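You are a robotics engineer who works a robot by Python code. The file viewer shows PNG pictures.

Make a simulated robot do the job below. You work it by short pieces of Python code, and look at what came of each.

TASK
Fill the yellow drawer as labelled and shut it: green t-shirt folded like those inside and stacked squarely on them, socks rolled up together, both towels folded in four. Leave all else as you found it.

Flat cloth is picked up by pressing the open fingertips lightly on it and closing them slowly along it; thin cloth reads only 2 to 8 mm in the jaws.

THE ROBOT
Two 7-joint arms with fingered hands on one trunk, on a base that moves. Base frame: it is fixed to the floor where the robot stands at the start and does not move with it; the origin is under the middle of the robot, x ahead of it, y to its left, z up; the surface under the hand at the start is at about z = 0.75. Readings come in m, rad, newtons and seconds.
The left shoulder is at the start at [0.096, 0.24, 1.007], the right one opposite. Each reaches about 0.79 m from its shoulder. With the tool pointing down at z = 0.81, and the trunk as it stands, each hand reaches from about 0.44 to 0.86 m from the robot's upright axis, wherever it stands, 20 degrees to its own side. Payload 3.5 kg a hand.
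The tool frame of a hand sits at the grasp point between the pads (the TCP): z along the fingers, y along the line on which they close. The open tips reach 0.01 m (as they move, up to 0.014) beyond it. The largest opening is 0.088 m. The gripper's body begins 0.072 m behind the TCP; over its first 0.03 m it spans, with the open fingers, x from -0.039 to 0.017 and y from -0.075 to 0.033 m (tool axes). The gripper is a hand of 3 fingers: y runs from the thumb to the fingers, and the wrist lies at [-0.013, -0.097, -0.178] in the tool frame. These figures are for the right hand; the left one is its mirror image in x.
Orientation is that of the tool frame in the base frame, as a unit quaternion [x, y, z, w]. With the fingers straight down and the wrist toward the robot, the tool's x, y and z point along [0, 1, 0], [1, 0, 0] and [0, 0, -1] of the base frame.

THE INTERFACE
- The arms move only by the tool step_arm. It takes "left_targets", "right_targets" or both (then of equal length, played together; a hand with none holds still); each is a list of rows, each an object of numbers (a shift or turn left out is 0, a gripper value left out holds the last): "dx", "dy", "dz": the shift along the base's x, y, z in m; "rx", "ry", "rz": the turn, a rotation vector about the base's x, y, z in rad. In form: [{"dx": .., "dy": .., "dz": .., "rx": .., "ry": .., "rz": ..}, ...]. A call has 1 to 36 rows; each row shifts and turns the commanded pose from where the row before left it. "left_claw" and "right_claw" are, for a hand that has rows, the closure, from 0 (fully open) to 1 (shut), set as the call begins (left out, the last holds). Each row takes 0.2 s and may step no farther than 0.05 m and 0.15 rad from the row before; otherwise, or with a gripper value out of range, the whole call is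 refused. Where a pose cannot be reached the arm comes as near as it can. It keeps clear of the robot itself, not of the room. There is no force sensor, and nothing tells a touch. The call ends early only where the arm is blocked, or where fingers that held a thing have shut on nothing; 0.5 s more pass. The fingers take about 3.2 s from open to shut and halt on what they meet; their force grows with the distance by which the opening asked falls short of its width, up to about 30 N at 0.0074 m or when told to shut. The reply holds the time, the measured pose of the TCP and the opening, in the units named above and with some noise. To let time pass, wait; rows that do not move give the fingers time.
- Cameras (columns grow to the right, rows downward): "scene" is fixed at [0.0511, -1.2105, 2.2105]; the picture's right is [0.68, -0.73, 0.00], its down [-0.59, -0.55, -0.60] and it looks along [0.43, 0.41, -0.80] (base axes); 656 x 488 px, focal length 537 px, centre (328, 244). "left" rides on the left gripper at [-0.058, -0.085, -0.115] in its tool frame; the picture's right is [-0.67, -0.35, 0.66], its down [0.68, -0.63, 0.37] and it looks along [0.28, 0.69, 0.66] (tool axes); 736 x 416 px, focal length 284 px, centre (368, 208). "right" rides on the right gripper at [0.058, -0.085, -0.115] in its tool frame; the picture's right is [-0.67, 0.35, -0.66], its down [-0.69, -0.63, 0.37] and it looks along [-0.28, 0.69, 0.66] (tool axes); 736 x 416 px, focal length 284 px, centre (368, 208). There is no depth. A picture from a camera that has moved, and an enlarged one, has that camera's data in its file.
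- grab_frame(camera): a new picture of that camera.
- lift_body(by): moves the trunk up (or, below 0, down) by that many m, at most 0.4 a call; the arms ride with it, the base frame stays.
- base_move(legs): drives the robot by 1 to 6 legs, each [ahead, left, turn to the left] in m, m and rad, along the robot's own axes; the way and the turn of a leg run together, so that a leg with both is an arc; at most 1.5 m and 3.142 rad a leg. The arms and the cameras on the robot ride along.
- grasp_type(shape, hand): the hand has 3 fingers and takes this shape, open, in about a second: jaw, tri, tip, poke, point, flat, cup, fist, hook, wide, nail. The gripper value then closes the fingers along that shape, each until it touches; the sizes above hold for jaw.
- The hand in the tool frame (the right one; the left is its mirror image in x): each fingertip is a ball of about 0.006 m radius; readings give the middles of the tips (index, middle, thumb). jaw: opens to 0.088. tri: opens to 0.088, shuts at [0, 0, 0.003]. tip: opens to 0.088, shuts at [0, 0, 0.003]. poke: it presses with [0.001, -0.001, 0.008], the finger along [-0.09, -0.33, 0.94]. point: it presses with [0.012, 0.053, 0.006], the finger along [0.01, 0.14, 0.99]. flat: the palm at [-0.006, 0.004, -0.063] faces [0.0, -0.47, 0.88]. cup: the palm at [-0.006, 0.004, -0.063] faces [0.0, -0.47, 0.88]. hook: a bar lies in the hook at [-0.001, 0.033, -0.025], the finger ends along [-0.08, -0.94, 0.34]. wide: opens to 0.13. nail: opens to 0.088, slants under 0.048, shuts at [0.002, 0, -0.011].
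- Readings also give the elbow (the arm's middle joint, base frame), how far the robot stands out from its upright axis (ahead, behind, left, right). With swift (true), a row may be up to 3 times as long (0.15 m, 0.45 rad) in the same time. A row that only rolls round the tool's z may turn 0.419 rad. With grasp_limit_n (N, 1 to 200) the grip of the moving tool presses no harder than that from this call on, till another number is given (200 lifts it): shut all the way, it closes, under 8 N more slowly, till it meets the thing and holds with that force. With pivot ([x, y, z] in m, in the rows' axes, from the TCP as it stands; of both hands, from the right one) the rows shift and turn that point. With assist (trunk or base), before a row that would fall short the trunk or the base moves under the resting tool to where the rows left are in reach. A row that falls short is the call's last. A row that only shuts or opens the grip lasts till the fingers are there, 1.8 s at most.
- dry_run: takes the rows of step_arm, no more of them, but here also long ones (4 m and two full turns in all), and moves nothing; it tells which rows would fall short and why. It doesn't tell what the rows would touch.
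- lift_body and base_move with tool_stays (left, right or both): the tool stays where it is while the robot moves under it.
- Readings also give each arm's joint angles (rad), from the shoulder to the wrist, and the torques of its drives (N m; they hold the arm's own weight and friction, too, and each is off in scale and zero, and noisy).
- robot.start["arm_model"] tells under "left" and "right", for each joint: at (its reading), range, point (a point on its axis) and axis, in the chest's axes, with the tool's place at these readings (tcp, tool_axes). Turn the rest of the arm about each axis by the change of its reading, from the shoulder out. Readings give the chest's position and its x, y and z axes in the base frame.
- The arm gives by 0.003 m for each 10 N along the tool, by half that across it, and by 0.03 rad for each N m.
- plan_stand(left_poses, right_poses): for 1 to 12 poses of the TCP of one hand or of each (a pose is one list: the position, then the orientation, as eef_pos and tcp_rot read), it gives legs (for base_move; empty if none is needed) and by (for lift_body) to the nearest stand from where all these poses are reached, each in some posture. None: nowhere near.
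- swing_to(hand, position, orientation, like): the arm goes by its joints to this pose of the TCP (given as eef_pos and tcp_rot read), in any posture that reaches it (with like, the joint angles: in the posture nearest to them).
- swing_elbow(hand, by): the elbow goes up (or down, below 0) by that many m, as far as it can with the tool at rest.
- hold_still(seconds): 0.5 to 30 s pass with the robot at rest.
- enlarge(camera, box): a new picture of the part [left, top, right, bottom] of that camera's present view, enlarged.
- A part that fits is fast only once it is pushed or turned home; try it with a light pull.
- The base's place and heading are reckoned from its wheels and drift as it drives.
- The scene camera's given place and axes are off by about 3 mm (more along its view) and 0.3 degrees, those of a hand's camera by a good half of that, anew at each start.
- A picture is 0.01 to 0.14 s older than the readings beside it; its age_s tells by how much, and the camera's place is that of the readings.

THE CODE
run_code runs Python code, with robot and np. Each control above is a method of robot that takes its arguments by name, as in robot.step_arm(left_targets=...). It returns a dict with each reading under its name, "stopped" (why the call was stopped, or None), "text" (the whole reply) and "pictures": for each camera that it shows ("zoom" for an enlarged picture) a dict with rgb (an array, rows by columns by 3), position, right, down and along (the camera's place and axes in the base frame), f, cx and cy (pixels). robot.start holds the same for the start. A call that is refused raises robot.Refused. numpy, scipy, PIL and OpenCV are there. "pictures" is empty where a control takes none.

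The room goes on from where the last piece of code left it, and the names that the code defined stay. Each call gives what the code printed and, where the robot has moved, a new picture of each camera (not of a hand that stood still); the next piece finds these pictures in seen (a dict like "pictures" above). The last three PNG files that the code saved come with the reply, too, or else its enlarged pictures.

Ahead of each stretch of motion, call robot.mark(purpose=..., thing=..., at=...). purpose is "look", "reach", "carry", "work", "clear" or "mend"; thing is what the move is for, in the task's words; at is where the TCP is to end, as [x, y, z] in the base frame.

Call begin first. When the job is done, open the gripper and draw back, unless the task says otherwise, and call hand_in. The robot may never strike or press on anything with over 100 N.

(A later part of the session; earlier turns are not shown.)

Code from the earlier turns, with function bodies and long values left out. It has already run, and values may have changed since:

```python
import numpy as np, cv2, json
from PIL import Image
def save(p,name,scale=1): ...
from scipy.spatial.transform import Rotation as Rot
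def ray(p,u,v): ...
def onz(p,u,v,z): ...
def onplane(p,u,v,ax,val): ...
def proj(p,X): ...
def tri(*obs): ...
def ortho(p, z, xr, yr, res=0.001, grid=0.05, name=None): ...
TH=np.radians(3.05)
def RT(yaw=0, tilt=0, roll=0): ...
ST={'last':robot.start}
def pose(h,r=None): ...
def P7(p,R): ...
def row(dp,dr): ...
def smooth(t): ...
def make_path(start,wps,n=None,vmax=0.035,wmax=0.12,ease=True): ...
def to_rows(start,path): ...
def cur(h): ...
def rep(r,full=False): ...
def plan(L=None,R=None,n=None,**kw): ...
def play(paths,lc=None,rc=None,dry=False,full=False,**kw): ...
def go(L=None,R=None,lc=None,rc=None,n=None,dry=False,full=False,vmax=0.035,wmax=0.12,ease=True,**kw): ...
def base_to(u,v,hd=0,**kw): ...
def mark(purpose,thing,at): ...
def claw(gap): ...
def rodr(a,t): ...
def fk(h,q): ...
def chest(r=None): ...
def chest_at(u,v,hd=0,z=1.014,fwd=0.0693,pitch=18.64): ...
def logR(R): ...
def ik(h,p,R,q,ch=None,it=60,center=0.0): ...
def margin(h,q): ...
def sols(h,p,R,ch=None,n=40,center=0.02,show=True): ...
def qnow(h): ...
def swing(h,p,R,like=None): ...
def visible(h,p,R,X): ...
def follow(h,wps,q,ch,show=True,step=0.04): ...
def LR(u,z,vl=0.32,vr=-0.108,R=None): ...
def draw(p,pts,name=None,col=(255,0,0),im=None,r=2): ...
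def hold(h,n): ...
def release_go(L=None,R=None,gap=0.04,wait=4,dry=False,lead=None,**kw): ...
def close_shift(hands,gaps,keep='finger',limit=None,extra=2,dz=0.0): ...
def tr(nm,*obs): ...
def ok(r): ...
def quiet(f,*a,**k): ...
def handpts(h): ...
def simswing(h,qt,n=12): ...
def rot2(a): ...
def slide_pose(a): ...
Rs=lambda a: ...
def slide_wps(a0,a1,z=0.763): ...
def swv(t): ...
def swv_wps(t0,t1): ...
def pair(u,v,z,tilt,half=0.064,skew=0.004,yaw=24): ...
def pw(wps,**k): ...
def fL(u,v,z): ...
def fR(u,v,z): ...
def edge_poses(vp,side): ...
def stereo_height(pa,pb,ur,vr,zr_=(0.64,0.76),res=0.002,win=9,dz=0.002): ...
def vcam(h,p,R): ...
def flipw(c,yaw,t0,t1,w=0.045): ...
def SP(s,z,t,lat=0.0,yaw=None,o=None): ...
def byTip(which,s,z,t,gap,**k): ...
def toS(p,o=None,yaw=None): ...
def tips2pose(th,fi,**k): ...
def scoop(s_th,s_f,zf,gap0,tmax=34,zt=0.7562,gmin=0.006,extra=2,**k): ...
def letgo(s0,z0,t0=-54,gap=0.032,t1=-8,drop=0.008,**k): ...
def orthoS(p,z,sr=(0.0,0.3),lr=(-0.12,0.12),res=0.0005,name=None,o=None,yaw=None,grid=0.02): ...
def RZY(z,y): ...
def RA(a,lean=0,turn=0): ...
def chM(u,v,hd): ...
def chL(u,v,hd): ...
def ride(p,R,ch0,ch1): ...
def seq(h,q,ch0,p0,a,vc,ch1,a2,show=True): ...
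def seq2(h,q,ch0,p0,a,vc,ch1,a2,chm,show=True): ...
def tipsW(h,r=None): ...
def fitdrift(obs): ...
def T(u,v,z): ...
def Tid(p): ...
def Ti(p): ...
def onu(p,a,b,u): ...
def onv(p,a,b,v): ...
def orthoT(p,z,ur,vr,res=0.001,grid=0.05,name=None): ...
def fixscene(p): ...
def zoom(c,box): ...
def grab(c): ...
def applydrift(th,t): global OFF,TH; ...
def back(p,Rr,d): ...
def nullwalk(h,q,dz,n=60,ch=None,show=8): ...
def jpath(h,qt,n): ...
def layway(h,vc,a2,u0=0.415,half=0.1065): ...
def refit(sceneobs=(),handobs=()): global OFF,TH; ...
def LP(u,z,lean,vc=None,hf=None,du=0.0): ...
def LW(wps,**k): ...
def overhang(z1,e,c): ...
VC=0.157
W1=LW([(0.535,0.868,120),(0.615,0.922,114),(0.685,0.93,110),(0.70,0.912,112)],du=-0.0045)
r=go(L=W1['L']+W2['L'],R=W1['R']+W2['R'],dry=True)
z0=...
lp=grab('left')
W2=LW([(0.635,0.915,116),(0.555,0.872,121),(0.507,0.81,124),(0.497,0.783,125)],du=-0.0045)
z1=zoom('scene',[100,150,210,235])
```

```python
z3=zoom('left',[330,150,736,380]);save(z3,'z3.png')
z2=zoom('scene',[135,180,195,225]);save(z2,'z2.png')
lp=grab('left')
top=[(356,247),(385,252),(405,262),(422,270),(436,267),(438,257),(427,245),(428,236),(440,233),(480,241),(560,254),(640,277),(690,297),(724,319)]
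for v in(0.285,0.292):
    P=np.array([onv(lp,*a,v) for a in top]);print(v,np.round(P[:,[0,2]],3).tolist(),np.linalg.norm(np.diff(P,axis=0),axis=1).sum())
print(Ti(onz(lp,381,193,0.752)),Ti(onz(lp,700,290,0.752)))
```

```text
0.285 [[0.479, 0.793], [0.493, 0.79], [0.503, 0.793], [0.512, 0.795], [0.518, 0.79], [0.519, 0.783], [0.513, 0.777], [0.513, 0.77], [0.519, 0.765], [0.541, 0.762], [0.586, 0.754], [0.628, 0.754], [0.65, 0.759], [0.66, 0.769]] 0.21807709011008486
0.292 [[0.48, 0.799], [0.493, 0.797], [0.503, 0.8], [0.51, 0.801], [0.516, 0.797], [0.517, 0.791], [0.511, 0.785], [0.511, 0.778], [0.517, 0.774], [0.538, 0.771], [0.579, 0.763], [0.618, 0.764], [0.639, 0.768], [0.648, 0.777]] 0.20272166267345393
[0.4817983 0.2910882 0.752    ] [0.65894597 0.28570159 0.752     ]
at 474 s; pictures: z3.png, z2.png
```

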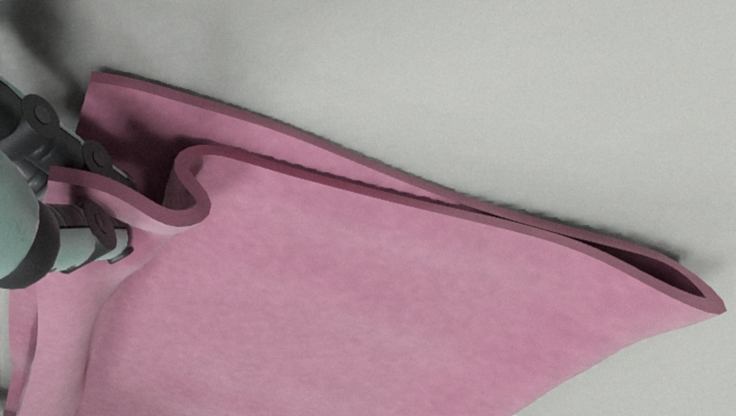

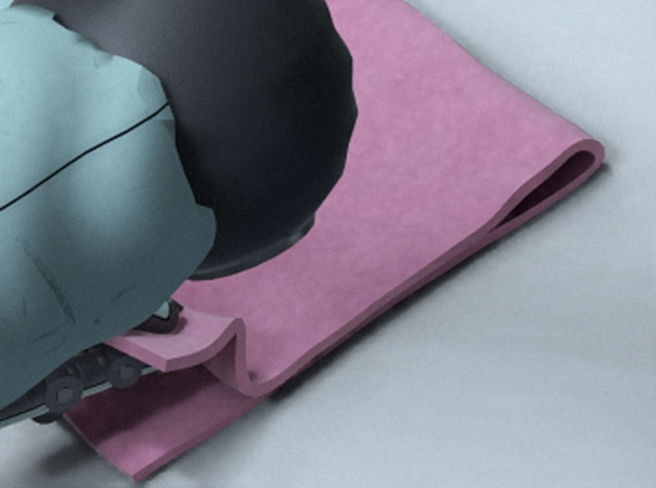

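```python
mark('mend','pink towel',T(0.497,VC,0.78))
W1=LW([(0.58,0.885,118),(0.655,0.945,112),(0.692,0.94,112)],du=-0.0015)
W2=LW([(0.645,0.921,116),(0.57,0.847,121),(0.512,0.790,124),(0.499,0.779,125)],du=-0.0015)
r=go(L=W1['L']+W2['L'],R=W1['R']+W2['R'],dry=True)
if ok(r):
    go(**W1,vmax=0.03)
    go(**W2,vmax=0.022,full=True)
z2=zoom('scene',[135,180,195,225]);save(z2,'z2.png')
z3=zoom('left',[330,150,736,380]);save(z3,'z3.png')
```

```text
dry 18 rows: every row is in reach
left fingertips at the last pose, as now bent (base frame): [[0.485, 0.295, 0.774], [0.479, 0.283, 0.779], [0.487, 0.288, 0.784]]
right fingertips at the last pose, as now bent (base frame): [[0.499, 0.059, 0.776], [0.502, 0.071, 0.777], [0.505, 0.064, 0.784]]
t=477.1 stopped=None
  L uvz=[0.6914, 0.2703, 0.9395] gap=0.0000 elbow=[0.34, 0.42, 0.94] err=[0.9, -0.7, -0.5] 0.4deg
  R uvz=[0.6943, 0.0433, 0.9398] gap=0.0000 elbow=[0.45, -0.16, 1.16] err=[0.8, 0.3, -0.2] 0.2deg
  base uv=[0.055, 0.059] hd=2.0 chest=[0.083, 0.06, 1.12] trunk=[-0.199, 0.256]
  >> left joints allow a turn about the tool's z of: [5.061, -3.491]
  >> right joints allow a turn about the tool's z of: [3.491, -3.316]
t=480.6 stopped=None
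  L uvz=[0.4982, 0.27, 0.7789] gap=0.0000 elbow=[0.17, 0.44, 0.85] err=[0.7, -1.0, -0.1] 0.2deg
    q=[0.255, 0.499, -0.079, 2.021, 1.599, -1.984, -2.52] tau=[6.46, 4.9, 3.09, 4.28, 0.06, 0.03, 0.04]
  R uvz=[0.5013, 0.043, 0.779] gap=0.0000 elbow=[0.45, -0.16, 1.08] err=[0.8, 0.0, 0.0] 0.1deg
    q=[1.602, 0.408, -1.735, 1.794, 1.58, -1.656, -0.599] tau=[12.21, 3.45, 5.35, 1.56, -0.13, -0.22, 0.02]
  base uv=[0.055, 0.059] hd=2.0 chest=[0.081, 0.06, 1.121] trunk=[-0.199, 0.256]
  >> left joints allow a turn about the tool's z of: [3.491, -3.491]
  >> right joints allow a turn about the tool's z of: [3.665, -1.571]
at 481 s; pictures: scene, right, left, z2.png, z3.png
```

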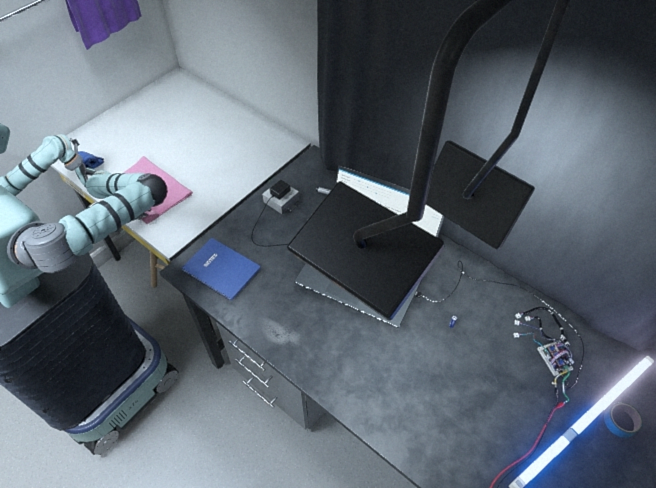

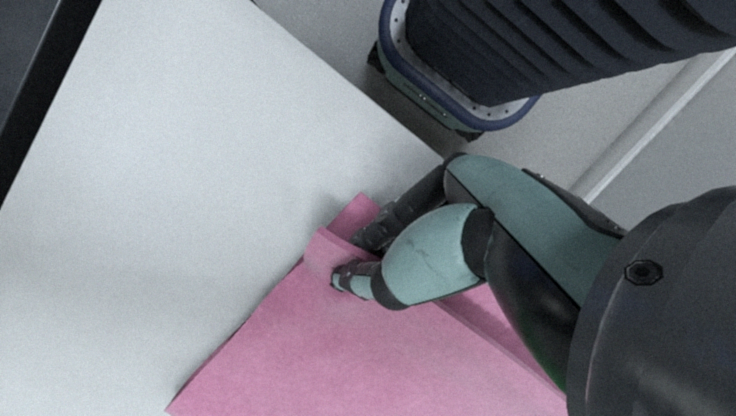

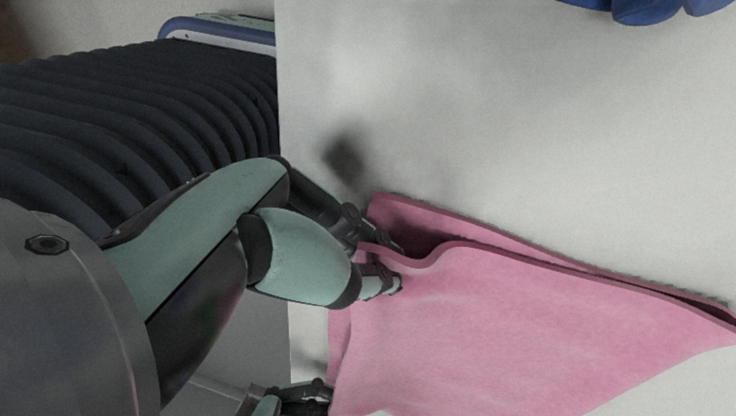

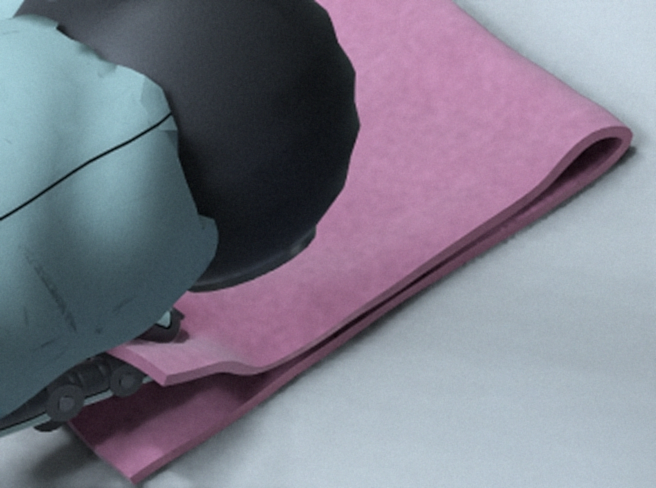

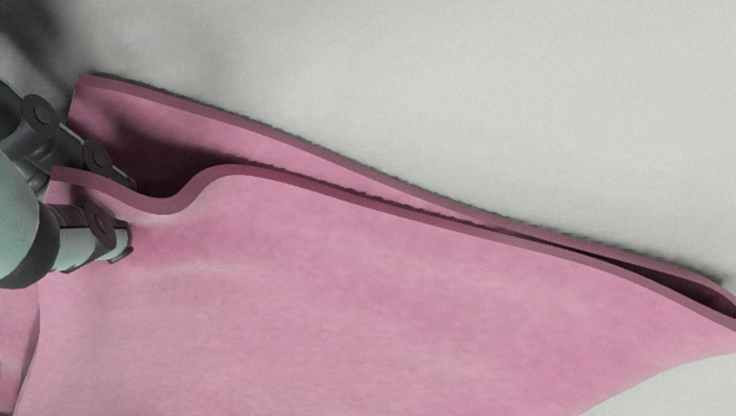

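```python
mark('clear','pink towel',T(0.44,VC,0.81))
A=LW([(0.499,0.785,125)],du=-0.0015);B=LW([(0.462,0.792,124),(0.445,0.82,122)],du=-0.0015)
pl_=make_path(cur('left'),A['L'],n=4,ease=False)+make_path(A['L'][0],B['L'],n=6)
pr_=make_path(cur('right'),A['R'],n=4,ease=False)+make_path(A['R'][0],B['R'],n=6)
play({'left':pl_,'right':pr_},lc=claw(0.026),rc=claw(0.026),grasp_limit_n=1,full=True)
z1=zoom('scene',[90,145,210,235]); save(z1,'z1.png')
lp=grab('left');rp=grab('right')
Image.fromarray(np.hstack([orthoT(p,0.757,(0.42,0.72),(-0.03,0.35),res=0.001,grid=0.05) for p in(z1,lp,rp)])).save('o.png')
```

```text
t=483.1 stopped=None
  L uvz=[0.4436, 0.2707, 0.8196] gap=0.0257 elbow=[0.13, 0.46, 0.86] err=[0.1, -0.3, -0.4] 0.1deg
    q=[0.12, 0.576, -0.037, 2.302, 1.667, -2.016, -2.389] tau=[3.32, 4.89, 2.95, 4.28, 0.1, 0.22, -0.01]
  R uvz=[0.4475, 0.0425, 0.8198] gap=0.0252 elbow=[0.45, -0.15, 1.12] err=[1.0, -0.5, -0.2] 0.2deg
    q=[1.733, 0.389, -1.765, 2.028, 1.662, -1.754, -0.307] tau=[12.19, 2.45, 5.31, 1.13, -0.02, -0.22, -0.1]
  base uv=[0.055, 0.059] hd=2.0 chest=[0.081, 0.06, 1.121] trunk=[-0.199, 0.256]
  >> left joints allow a turn about the tool's z of: [3.491, -3.665]
  >> right joints allow a turn about the tool's z of: [3.84, -1.222]
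at 483 s; pictures: scene, right, left, z1.png, o.png
```

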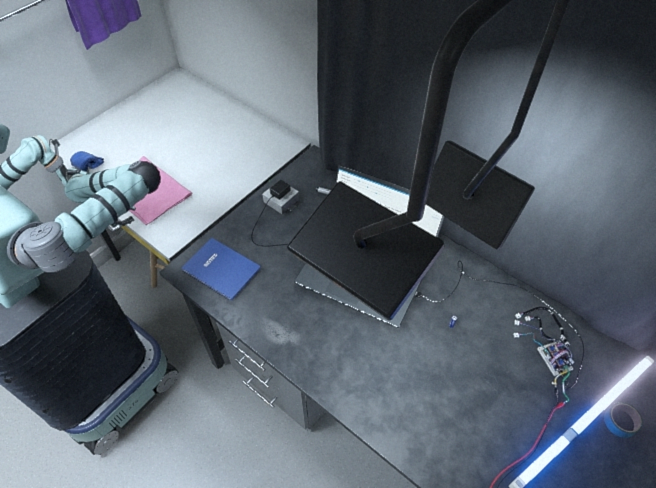

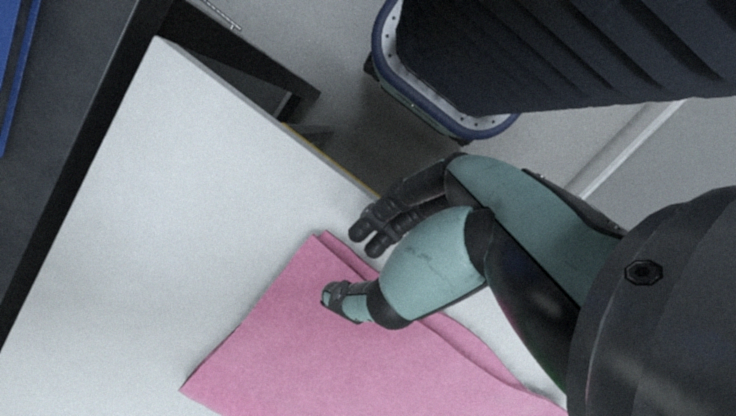

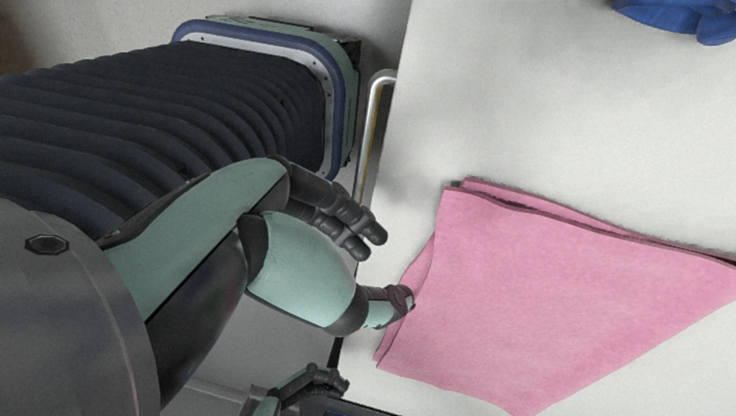

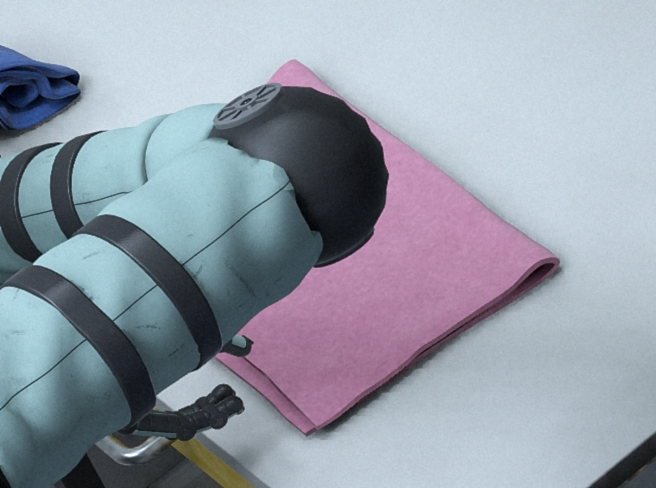

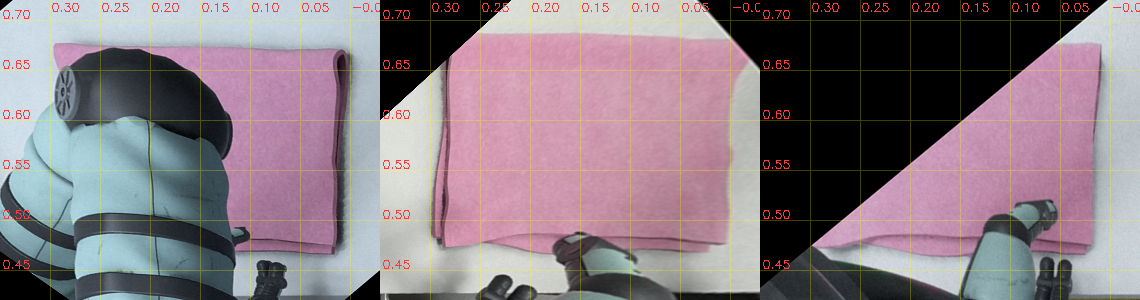

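```python
tr('far R',(z1,557,263),(rp,181,391));tr('near R',(z1,310,434),(rp,327,231))
def RX(phi,Rr): return Rot.from_euler('z',TH)*Rot.from_euler('x',-np.radians(phi))*Rot.from_euler('z',-TH)*Rr
def edgepinch(h,o,inner=0.030,outer=0.010,zi=0.7590,zo=0.7555,yaw=65,n_extra=2):
    """poses for a small pinch on a right-hand edge; the inner tip stays"""
    gap0=inner+outer-0.0125;path=[]
    for i in range(0,int(np.ceil(gap0/0.0055))+1):
        D=max(0.0135,inner+outer-0.0055*i);dz=(zi-zo)*min(1,D/0.03)
        if h=='right': path.append(tips2pose((inner-D,zi-dz),(inner,zi),o=np.array(o),yaw=yaw)[0])
        else: path.append(tips2pose((-inner,zi),(-inner+D,zi-dz),o=np.array(o),yaw=-yaw)[0])
    return path[0],path[1:]+[path[-1]]*n_extra,gap0
def foldway(h,u0,u1,v0,v1,phi,yaw=65):
    Rr=RT(yaw if h=='right' else -yaw,0);w=v1-v0
    pts=[(0.08,0.808,0.15),(0.3,0.852,0.4),(0.52,0.868,0.6),(0.68,0.852,0.8),(1.0,0.785,1.0)]
    return [(T(u0+(u1-u0)*f,v0+w*f,z),RX(-phi*g,Rr)) for f,z,g in pts]
# sign check: after the fold the tool must point down and to the right
print(np.round(Tid(RX(-30,RT(65,0)).apply([0,0,1])),2),np.round(Tid(RX(30,RT(65,0)).apply([0,0,1])),2))
```

```text
far R [0.6704 0.0102 0.7569] [0.0034, 0.0034]
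near R [0.4729 0.0282 0.7421] [0.0005, 0.0005]
[ 0.    0.5  -0.87] [-0.   -0.5  -0.87]
at 483 s; pictures: none, as the robot has not moved
```

```python
def foldway(h,u0,u1,v0,v1,phi,yaw=65):
    Rr=RT(yaw if h=='right' else -yaw,0);w=v1-v0
    pts=[(0.08,0.808,0.15),(0.3,0.852,0.4),(0.52,0.868,0.6),(0.68,0.852,0.8),(1.0,0.785,1.0)]
    return [(T(u0+(u1-u0)*f,v0+w*f,z),RX(phi*g,Rr)) for f,z,g in pts]
eR=edgepinch('right',(0.492,0.019));eL=edgepinch('left',(0.647,0.012),zi=0.7595)
upv=np.array([0,0,0.04])
preR=(eR[0][0]+upv,eR[0][1]);preL=(eL[0][0]+upv,eL[0][1])
qR,e,pts=ik('right',*preR,[1.2,0.9,-1.2,1.9,1.2,-1.4,0.5],it=80);print(np.round(qR,2),e,np.round(pts[3],2))
qL,e,pts=ik('left',*preL,[0.9,0.3,-0.7,1.3,1.2,-1.4,0.0],it=80);print(np.round(qL,2),e,np.round(pts[3],2))
simswing('right',qR,8);simswing('left',qL,8)
print(np.round(Ti(eR[1][-1][0]),4),np.round(Ti(eL[1][-1][0]),4))
for h,q,e_ in(('right',qR,eR),('left',qL,eL)):
    p=Ti(e_[1][-1][0])
    follow(h,[(tuple(p),e_[1][-1][1])]+[(tuple(Ti(a)),b) for a,b in foldway(h,p[0],p[0],p[1],0.267,30)],q,chest())
```

```text
[ 0.96  0.87 -1.08  2.    1.2  -0.96  0.47] 3.2598620666172424e-07 [ 0.36 -0.35  0.99]
[ 1.2   0.13 -0.63  0.94  1.34 -1.41 -0.06] 4.296377318642728e-07 [0.39 0.27 0.98]
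0.00 tcp [0.445 0.042 0.822] minz 0.770 maxv 0.08 elb [ 0.45 -0.15  1.12] wr [0.35 0.09 0.99]
0.12 tcp [0.436 0.05  0.811] minz 0.762 maxv 0.08 elb [ 0.45 -0.17  1.1 ] wr [0.36 0.08 1.  ]
0.25 tcp [0.432 0.057 0.803] minz 0.759 maxv 0.10 elb [ 0.44 -0.2   1.08] wr [0.38 0.07 1.  ]
0.38 tcp [0.432 0.063 0.798] minz 0.761 maxv 0.11 elb [ 0.44 -0.22  1.06] wr [0.4  0.05 1.  ]
0.50 tcp [0.437 0.066 0.796] minz 0.766 maxv 0.12 elb [ 0.43 -0.25  1.04] wr [0.41 0.03 0.99]
0.62 tcp [0.447 0.064 0.796] minz 0.773 maxv 0.12 elb [ 0.41 -0.28  1.02] wr [0.43 0.01 0.99]
0.75 tcp [0.461 0.058 0.797] minz 0.780 maxv 0.11 elb [ 0.4  -0.3   1.01] wr [ 0.44 -0.02  0.98]
0.88 tcp [0.478 0.046 0.798] minz 0.788 maxv 0.10 elb [ 0.38 -0.32  1.  ] wr [ 0.45 -0.05  0.98]
1.00 tcp [0.496 0.028 0.8  ] minz 0.786 maxv 0.08 elb [ 0.36 -0.35  0.99] wr [ 0.46 -0.08  0.97]
0.00 tcp [0.44  0.27  0.821] minz 0.771 maxv 0.40 elb [0.12 0.46 0.86] wr [0.36 0.36 0.98]
0.12 tcp [0.485 0.251 0.807] minz 0.762 maxv 0.39 elb [0.17 0.44 0.85] wr [0.41 0.35 0.97]
0.25 tcp [0.522 0.225 0.794] minz 0.758 maxv 0.37 elb [0.21 0.42 0.85] wr [0.46 0.32 0.96]
0.38 tcp [0.553 0.193 0.784] minz 0.757 maxv 0.34 elb [0.25 0.4  0.86] wr [0.5  0.29 0.95]
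0.50 tcp [0.578 0.157 0.779] minz 0.759 maxv 0.29 elb [0.28 0.38 0.88] wr [0.53 0.25 0.95]
0.62 tcp [0.598 0.12  0.778] minz 0.763 maxv 0.24 elb [0.32 0.35 0.89] wr [0.56 0.21 0.95]
0.75 tcp [0.613 0.083 0.781] minz 0.769 maxv 0.18 elb [0.35 0.32 0.92] wr [0.59 0.17 0.96]
0.88 tcp [0.628 0.05  0.789] minz 0.776 maxv 0.13 elb [0.37 0.3  0.95] wr [0.61 0.13 0.97]
1.00 tcp [0.643 0.021 0.8  ] minz 0.785 maxv 0.09 elb [0.39 0.27 0.98] wr [0.62 0.1  0.99]
[0.5018 0.04   0.7612] [0.6374 0.0325 0.7615]
r [0.5  0.04 0.76] e=0.000 m=0.62 [ 0.89  0.79 -1.09  1.89  1.11 -0.87  0.38] elb [ 0.35 -0.33  0.96] wr [ 0.46 -0.07  0.93]
r [0.5  0.06 0.81] e=0.000 m=0.60 [ 1.12  0.73 -1.13  1.91  1.29 -1.22  0.62] elb [ 0.39 -0.3   1.  ] wr [ 0.47 -0.02  0.99]
r [0.5  0.11 0.85] e=0.000 m=0.63 [ 1.34  0.56 -1.18  1.82  1.45 -1.47  0.81] elb [ 0.43 -0.23  1.04] wr [0.47 0.05 1.05]
r [0.5  0.16 0.87] e=0.000 m=0.77 [ 1.49  0.37 -1.23  1.63  1.55 -1.58  0.88] elb [ 0.44 -0.16  1.06] wr [0.47 0.12 1.07]
r [0.5  0.19 0.85] e=0.000 m=0.59 [ 1.56  0.19 -1.28  1.39  1.59 -1.63  0.86] elb [ 0.43 -0.1   1.07] wr [0.47 0.18 1.05]
r [0.5  0.27 0.78] e=0.000 m=0.14 [ 1.58 -0.26 -1.33  0.69  1.52 -1.49  0.58] elb [0.37 0.01 1.04] wr [0.47 0.28 0.99]
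l [0.64 0.03 0.76] e=0.000 m=0.55 [ 1.18  0.15 -0.72  0.89  1.36 -1.32 -0.12] elb [0.39 0.27 0.97] wr [0.62 0.1  0.95]
l [0.64 0.05 0.81] e=0.000 m=0.63 [ 1.07  0.3  -0.64  1.17  1.46 -1.29 -0.12] elb [0.38 0.33 0.95] wr [0.61 0.16 0.98]
l [0.64 0.1  0.85] e=0.000 m=0.78 [ 1.01  0.45 -0.53  1.31  1.66 -1.34 -0.16] elb [0.37 0.38 0.95] wr [0.61 0.23 1.01]
l [0.64 0.15 0.87] e=0.000 m=0.90 [ 0.94  0.55 -0.43  1.34  1.83 -1.37 -0.27] elb [0.35 0.41 0.95] wr [0.61 0.3  1.01]
l [0.64 0.19 0.85] e=0.000 m=0.89 [ 0.87  0.56 -0.34  1.27  1.98 -1.38 -0.44] elb [0.33 0.42 0.94] wr [0.61 0.35 0.98]
l [0.64 0.27 0.78] e=0.000 m=0.68 [ 0.82  0.54 -0.2   0.91  2.18 -1.53 -0.8 ] elb [0.32 0.42 0.93] wr [0.61 0.44 0.89]
at 483 s; pictures: none, as the robot has not moved
```

```python
def jway(h,qt,end,n=10,bump=0.03):
    w=jpath(h,qt,n);w[-1]=end
    return [(p+np.array([0,0,bump*np.sin(np.pi*(i+1)/n)]),Rr) for i,(p,Rr) in enumerate(w)]
WL=jway('left',qL,preL);WR=jway('right',qR,preR)
mark('reach','pink towel',eR[0][0])
r=go(L=WL,R=WR,dry=True,wmax=0.135)
if ok(r): go(L=WL,R=WR,lc=claw(eL[2]),rc=claw(eR[2]),wmax=0.135,full=True)
z1=zoom('scene',[90,130,220,240]); save(z1,'z1.png')
```

```text
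dry 22 rows: every row is in reach
left fingertips at the last pose, as now bent (base frame): [[0.646, 0.03, 0.794], [0.659, 0.037, 0.795], [0.632, 0.067, 0.799]]
right fingertips at the last pose, as now bent (base frame): [[0.497, 0.068, 0.797], [0.51, 0.063, 0.798], [0.487, 0.03, 0.795]]
t=488.7 stopped=None
  L uvz=[0.644, 0.0197, 0.8] gap=0.0260 elbow=[0.39, 0.27, 0.97] err=[1.0, -0.8, -0.5] 0.2deg
    q=[1.194, 0.141, -0.635, 0.976, 1.346, -1.426, -0.035] tau=[15.19, 1.89, 3.71, 4.62, 0.14, 0.21, 0.05]
  R uvz=[0.4968, 0.0281, 0.8001] gap=0.0252 elbow=[0.37, -0.35, 1.01] err=[0.5, 0.0, -0.2] 0.2deg
    q=[1.056, 0.913, -1.187, 2.026, 1.157, -0.89, 0.545] tau=[11.52, 3.87, 5.76, 2.79, -0.02, 0.2, 0.04]
  base uv=[0.055, 0.059] hd=2.0 chest=[0.083, 0.058, 1.12] trunk=[-0.199, 0.256]
  >> left joints allow a turn about the tool's z of: [0.349, -1.745]
  >> right joints allow a turn about the tool's z of: [1.92, -1.745]
at 489 s; pictures: scene, right, left, z1.png
```

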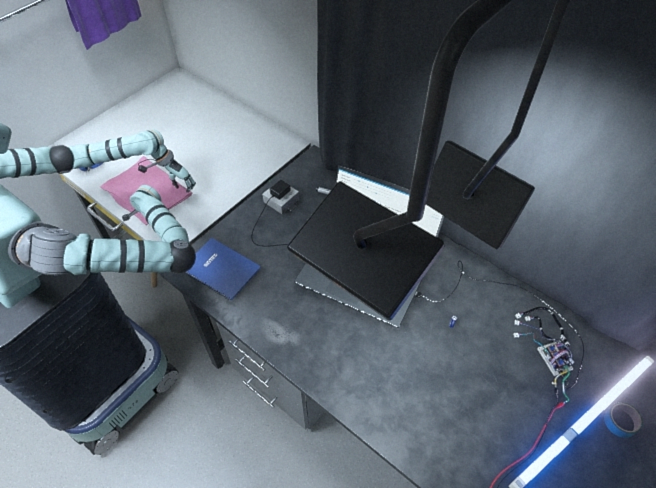

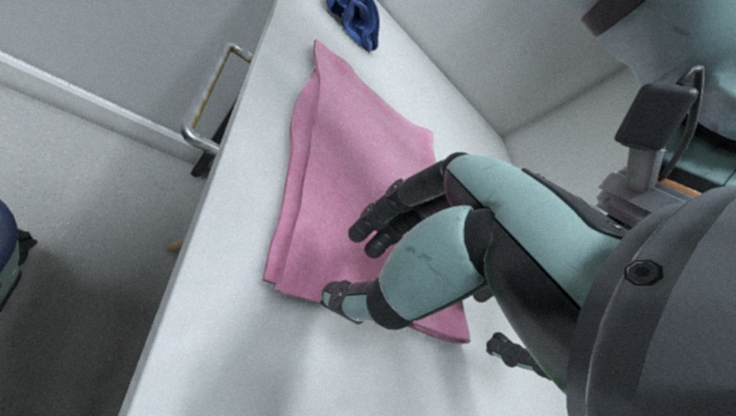

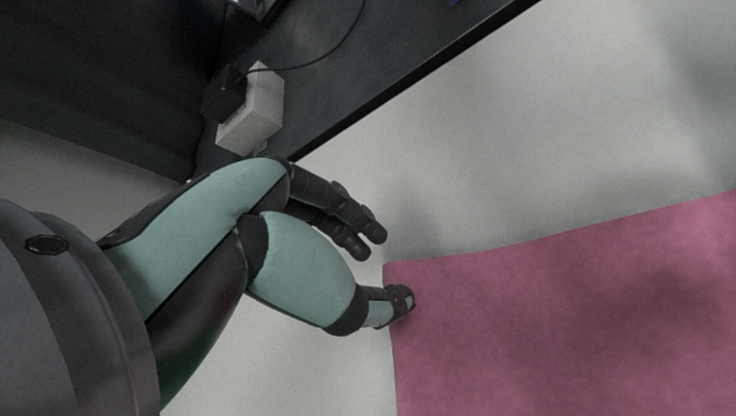

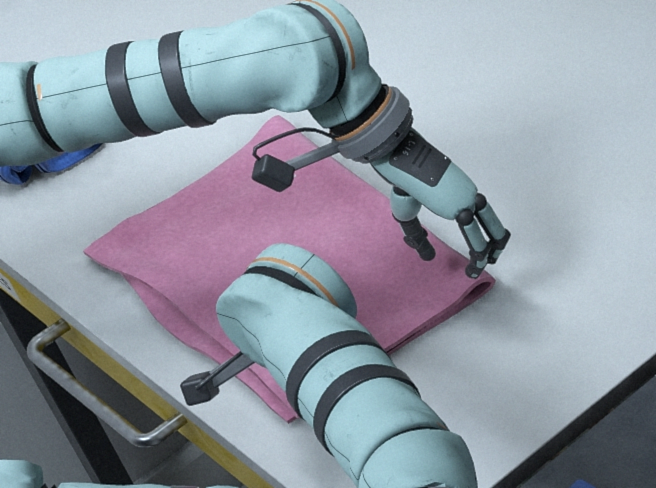

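```python
lp=grab('left');rp=grab('right')
def tipspots(h,P,gap):
    s=1 if h=='right' else -1
    return P[0]+P[1].apply([[s*0.005,gap/2+0.006,0.003],[-s*0.009,gap/2+0.006,0.003],[0,-gap/2-0.0065,0.003]])
def spots(im,pts,ur,vr,res):
    for a in Ti(np.array(pts)): cv2.circle(im,(int((vr[1]-a[1])/res),int((ur[1]-a[0])/res)),int(0.006/res),(0,255,0),1)
    return im
ur,vr=(0.45,0.70),(-0.03,0.09)
pts=list(tipspots('right',eR[0],eR[2]))+list(tipspots('left',eL[0],eL[2]))
Image.fromarray(np.hstack([spots(orthoT(p,z,ur,vr,res=0.0005,grid=0.02),pts,ur,vr,0.0005) for p,z in((z1,0.754),(lp,0.759),(rp,0.755))])).save('o.png')
print('left edge',[np.round(Ti(onz(z1,*a,0.758)),3) for a in((84,251),(125,221),(200,178),(277,116))])
```

```text
left edge [array([0.472, 0.289, 0.758]), array([0.515, 0.291, 0.758]), array([0.586, 0.284, 0.758]), array([0.675, 0.294, 0.758])]
at 489 s; pictures: o.png
```

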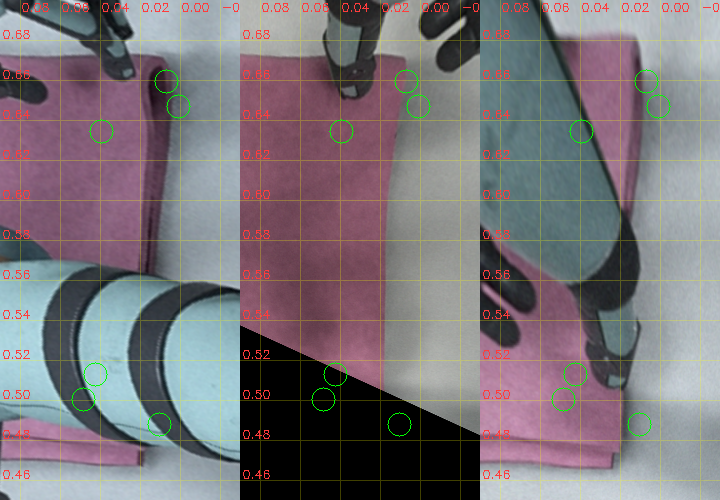

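```python
eR=edgepinch('right',(0.495,0.019));eL=edgepinch('left',(0.643,0.009),zi=0.7595,inner=0.031,outer=0.009)
go(L=[eL[0]],R=[eR[0]],vmax=0.012)
play({'left':eL[1],'right':eR[1]},lc=1,rc=1,grasp_limit_n=12)
print(ST['last']['left_fingertips'],ST['last']['right_fingertips'])
z0=zoom('scene',[125,165,205,230]); save(z0,'z0.png')
pR=Ti(eR[1][-1][0]);pL=Ti(eL[1][-1][0])
FR=foldway('right',pR[0],pR[0],pR[1],0.266,28);FL=foldway('left',pL[0],pL[0],pL[1],0.268,28)
r=go(L=FL,R=FR,dry=True)
mark('work','pink towel',FR[-1][0])
if ok(r): go(L=FL[:2],R=FR[:2],vmax=0.018,full=True)
z1=zoom('scene',[90,130,220,240]); save(z1,'z1.png')
```

```text
t=490.0 stopped=None
  L uvz=[0.6389, 0.0174, 0.7622] gap=0.0268 elbow=[0.38, 0.26, 0.96] err=[0.3, -1.1, 1.7] 0.1deg
  R uvz=[0.499, 0.0286, 0.7623] gap=0.0268 elbow=[0.36, -0.34, 0.99] err=[-0.2, 0.6, 2.0] 0.2deg
  base uv=[0.055, 0.059] hd=2.0 chest=[0.081, 0.058, 1.121] trunk=[-0.199, 0.256]
  >> left joints allow a turn about the tool's z of: [0.349, -1.745]
  >> right joints allow a turn about the tool's z of: [2.094, -1.745]
t=491.9 stopped=None
  L uvz=[0.6332, 0.0285, 0.7633] gap=0.0000 elbow=[0.38, 0.27, 0.96] err=[0.1, -1.9, 1.8] 0.2deg
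  R uvz=[0.5052, 0.0407, 0.7637] gap=0.0000 elbow=[0.36, -0.33, 0.98] err=[0.4, 0.7, 2.5] 0.1deg
  base uv=[0.055, 0.059] hd=2.0 chest=[0.081, 0.058, 1.12] trunk=[-0.199, 0.256]
  >> left joints allow a turn about the tool's z of: [0.349, -1.745]
  >> right joints allow a turn about the tool's z of: [1.92, -1.745]
[[-0.0029, 0.0015, 0.0028], [0.011, 0.0012, 0.0043], [0.0019, -0.0104, 0.0031]] [[0.0098, 0.0018, 0.0028], [-0.0095, 0.0048, 0.0022], [0.0013, -0.0103, 0.0039]]
dry 11 rows: right hand would fall short: row 11 (row 11: the arm would meet the robot's body; short by 0.005 m and 0.0 rad; the last pose is in reach with the trunk moved by -0.15 m; with assist the robot looks for a place from which the rows are in reach)
left fingertips at the last pose, as now bent (base frame): [[0.615, 0.293, 0.783], [0.627, 0.297, 0.78], [0.614, 0.303, 0.777]]
right fingertips at the last pose, as now bent (base frame): [[0.479, 0.289, 0.779], [0.499, 0.286, 0.782], [0.485, 0.276, 0.785]]
at 492 s; pictures: scene, right, left, z0.png, z1.png
```

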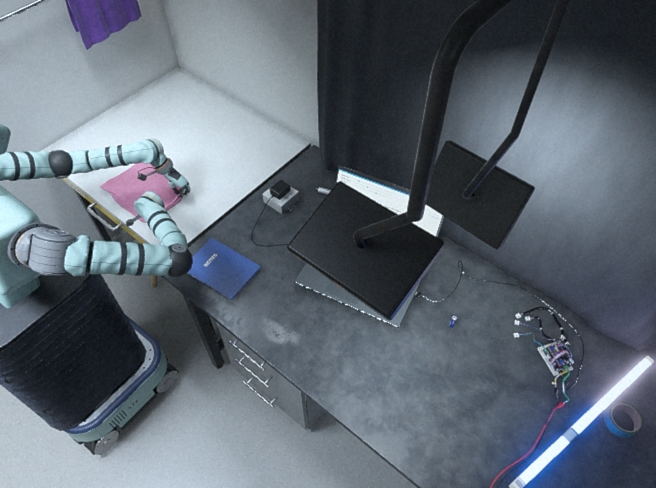

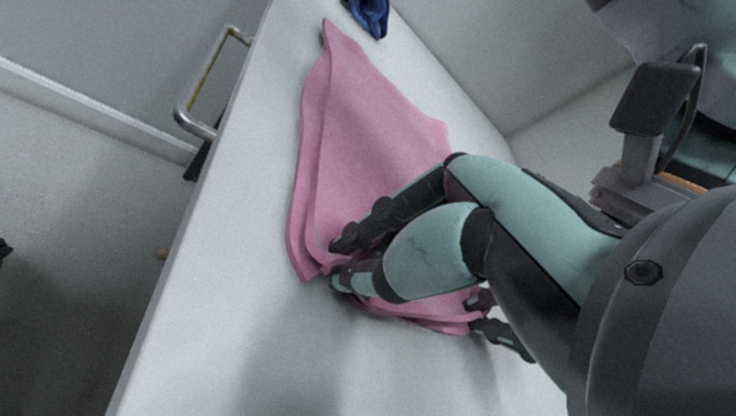

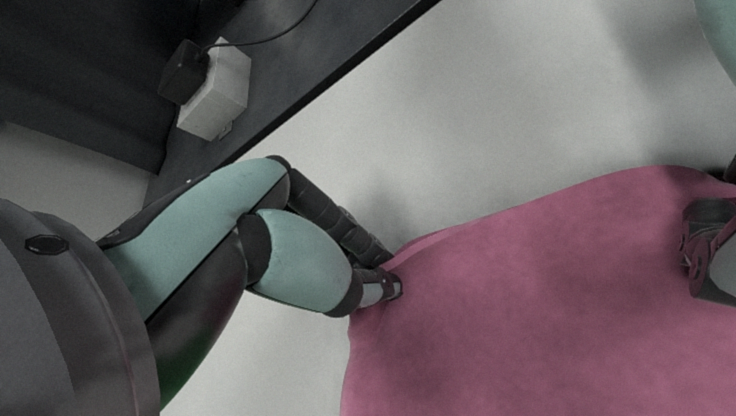

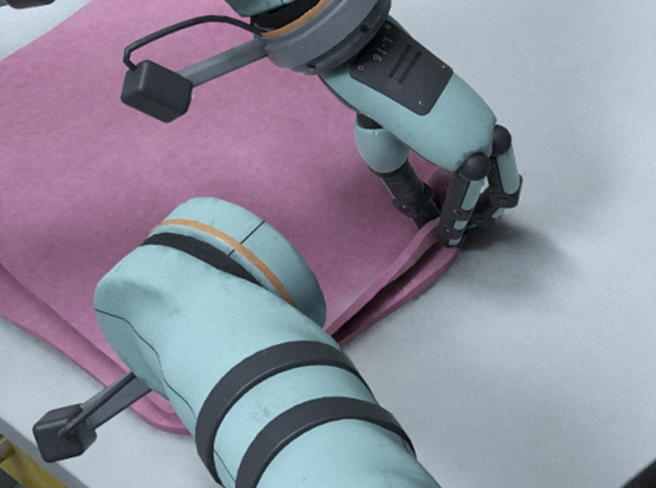

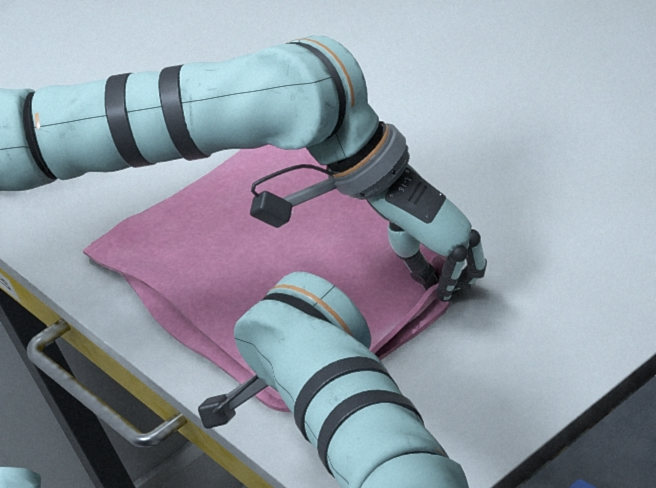

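```python
FR=foldway('right',pR[0],pR[0],pR[1],0.266,16)
r=go(L=FL,R=FR,dry=True)
if ok(r): go(L=FL[:2],R=FR[:2],vmax=0.018,full=True)
z1=zoom('scene',[90,130,220,240]); save(z1,'z1.png')
```

```text
dry 11 rows: every row is in reach
left fingertips at the last pose, as now bent (base frame): [[0.615, 0.293, 0.783], [0.627, 0.297, 0.78], [0.614, 0.303, 0.777]]
right fingertips at the last pose, as now bent (base frame): [[0.479, 0.29, 0.78], [0.5, 0.287, 0.782], [0.485, 0.276, 0.783]]
t=494.6 stopped=None
  L uvz=[0.6333, 0.1021, 0.852] gap=0.0000 elbow=[0.36, 0.37, 0.94] err=[0.3, 0.4, 0.0] 0.2deg
    q=[0.97, 0.403, -0.45, 1.374, 1.597, -1.433, -0.105] tau=[13.95, 3.31, 4.23, 4.17, 0.14, 0.44, 0.0]
  R uvz=[0.5056, 0.1088, 0.8514] gap=0.0000 elbow=[0.43, -0.25, 1.06] err=[0.8, 1.0, -0.6] 0.0deg
    q=[1.382, 0.639, -1.255, 1.869, 1.393, -1.258, 0.803] tau=[12.34, 3.07, 6.19, 1.96, 0.0, 0.3, -0.04]
  base uv=[0.055, 0.059] hd=2.0 chest=[0.083, 0.059, 1.12] trunk=[-0.199, 0.256]
  >> left joints allow a turn about the tool's z of: [1.047, -1.571]
  >> right joints allow a turn about the tool's z of: [1.571, -1.92]
at 495 s; pictures: scene, right, left, z1.png
```

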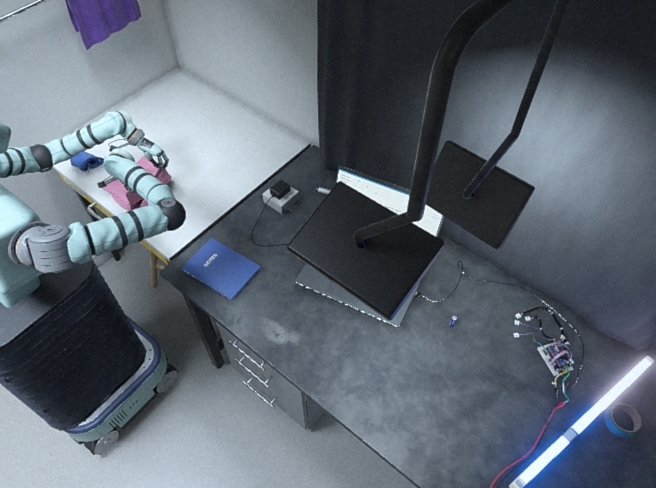

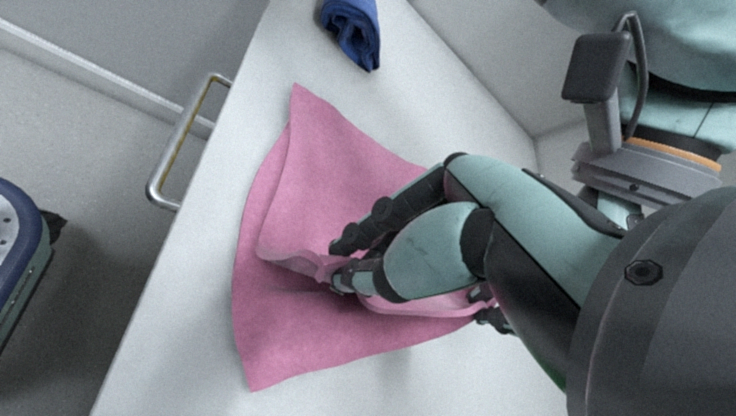

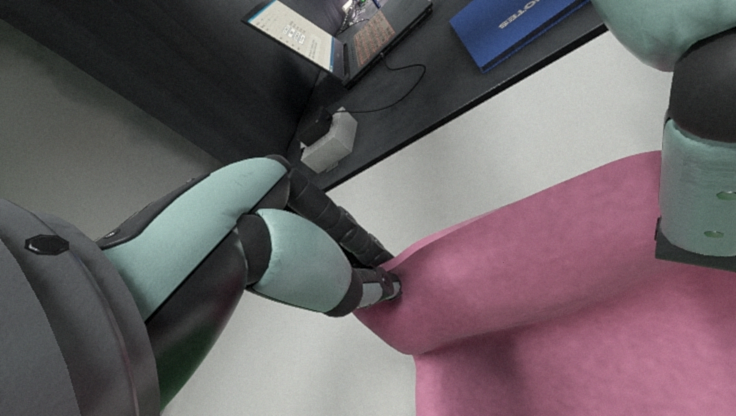

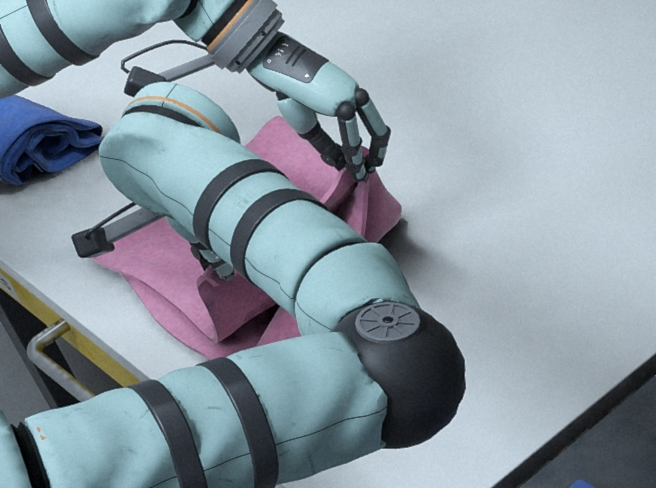

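```python
mark('mend','pink towel',eR[0][0])
dv=T(0,-0.004,0.004)-T(0,0,0)
BL=[(T(pL[0],0.06,0.815),FL[0][1]),(eL[1][-1][0]+dv,eL[1][-1][1])];BR=[(T(pR[0],0.068,0.815),FR[0][1]),(eR[1][-1][0]+dv,eR[1][-1][1])]
go(L=BL,R=BR,vmax=0.018)
up=np.array([0,0,0.028])
eR2=edgepinch('right',(0.497,0.019),inner=0.060,outer=-0.008,zi=0.7585,zo=0.7585);eL2=edgepinch('left',(0.645,0.012),inner=0.061,outer=-0.009,zi=0.759,zo=0.759)
print(eR2[2],eL2[2])
hl=[(BL[1][0]+np.array([0,0,0.0015*i]),BL[1][1]) for i in range(1,6)];hr=[(BR[1][0]+np.array([0,0,0.0015*i]),BR[1][1]) for i in range(1,6)]
hl+=make_path(hl[-1],[(hl[-1][0]+up*0.7,None),(eL2[0][0]+up*1.3,eL2[0][1])],n=5);hr+=make_path(hr[-1],[(hr[-1][0]+up*0.7,None),(eR2[0][0]+up*1.3,eR2[0][1])],n=5)
play({'left':hl,'right':hr},lc=claw(eL2[2]),rc=claw(eR2[2]),grasp_limit_n=1)
z1=zoom('scene',[90,130,220,240]); save(z1,'z1.png')
lp=grab('left');rp=grab('right')
ur,vr=(0.45,0.70),(-0.03,0.11)
pts=list(tipspots('right',eR2[0],eR2[2]))+list(tipspots('left',eL2[0],eL2[2]))
Image.fromarray(np.hstack([spots(orthoT(p,z,ur,vr,res=0.0005,grid=0.02),pts,ur,vr,0.0005) for p,z in((z1,0.756),(lp,0.759),(rp,0.756))])).save('o.png')
```

```text
t=496.6 stopped=None
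  L uvz=[0.6338, 0.0259, 0.7656] gap=0.0000 elbow=[0.38, 0.27, 0.96] err=[0.8, -0.5, 0.1] 0.3deg
  R uvz=[0.5053, 0.0347, 0.7658] gap=0.0000 elbow=[0.36, -0.34, 0.99] err=[0.5, -1.2, 0.6] 0.2deg
  base uv=[0.055, 0.059] hd=2.0 chest=[0.082, 0.058, 1.12] trunk=[-0.199, 0.256]
  >> left joints allow a turn about the tool's z of: [0.349, -1.745]
  >> right joints allow a turn about the tool's z of: [1.92, -1.745]
0.03949999999999999 0.03949999999999999
t=499.0 stopped=None
  L uvz=[0.6307, 0.0427, 0.7977] gap=0.0390 elbow=[0.37, 0.31, 0.94] err=[0.4, -0.8, -0.7] 0.2deg
  R uvz=[0.5117, 0.0498, 0.7973] gap=0.0400 elbow=[0.39, -0.31, 1.02] err=[0.3, -0.3, -0.6] 0.3deg
  base uv=[0.055, 0.059] hd=2.0 chest=[0.083, 0.059, 1.12] trunk=[-0.199, 0.256]
  >> left joints allow a turn about the tool's z of: [0.698, -1.222]
  >> right joints allow a turn about the tool's z of: [1.571, -1.571]
at 499 s; pictures: scene, right, left, z1.png, o.png
```

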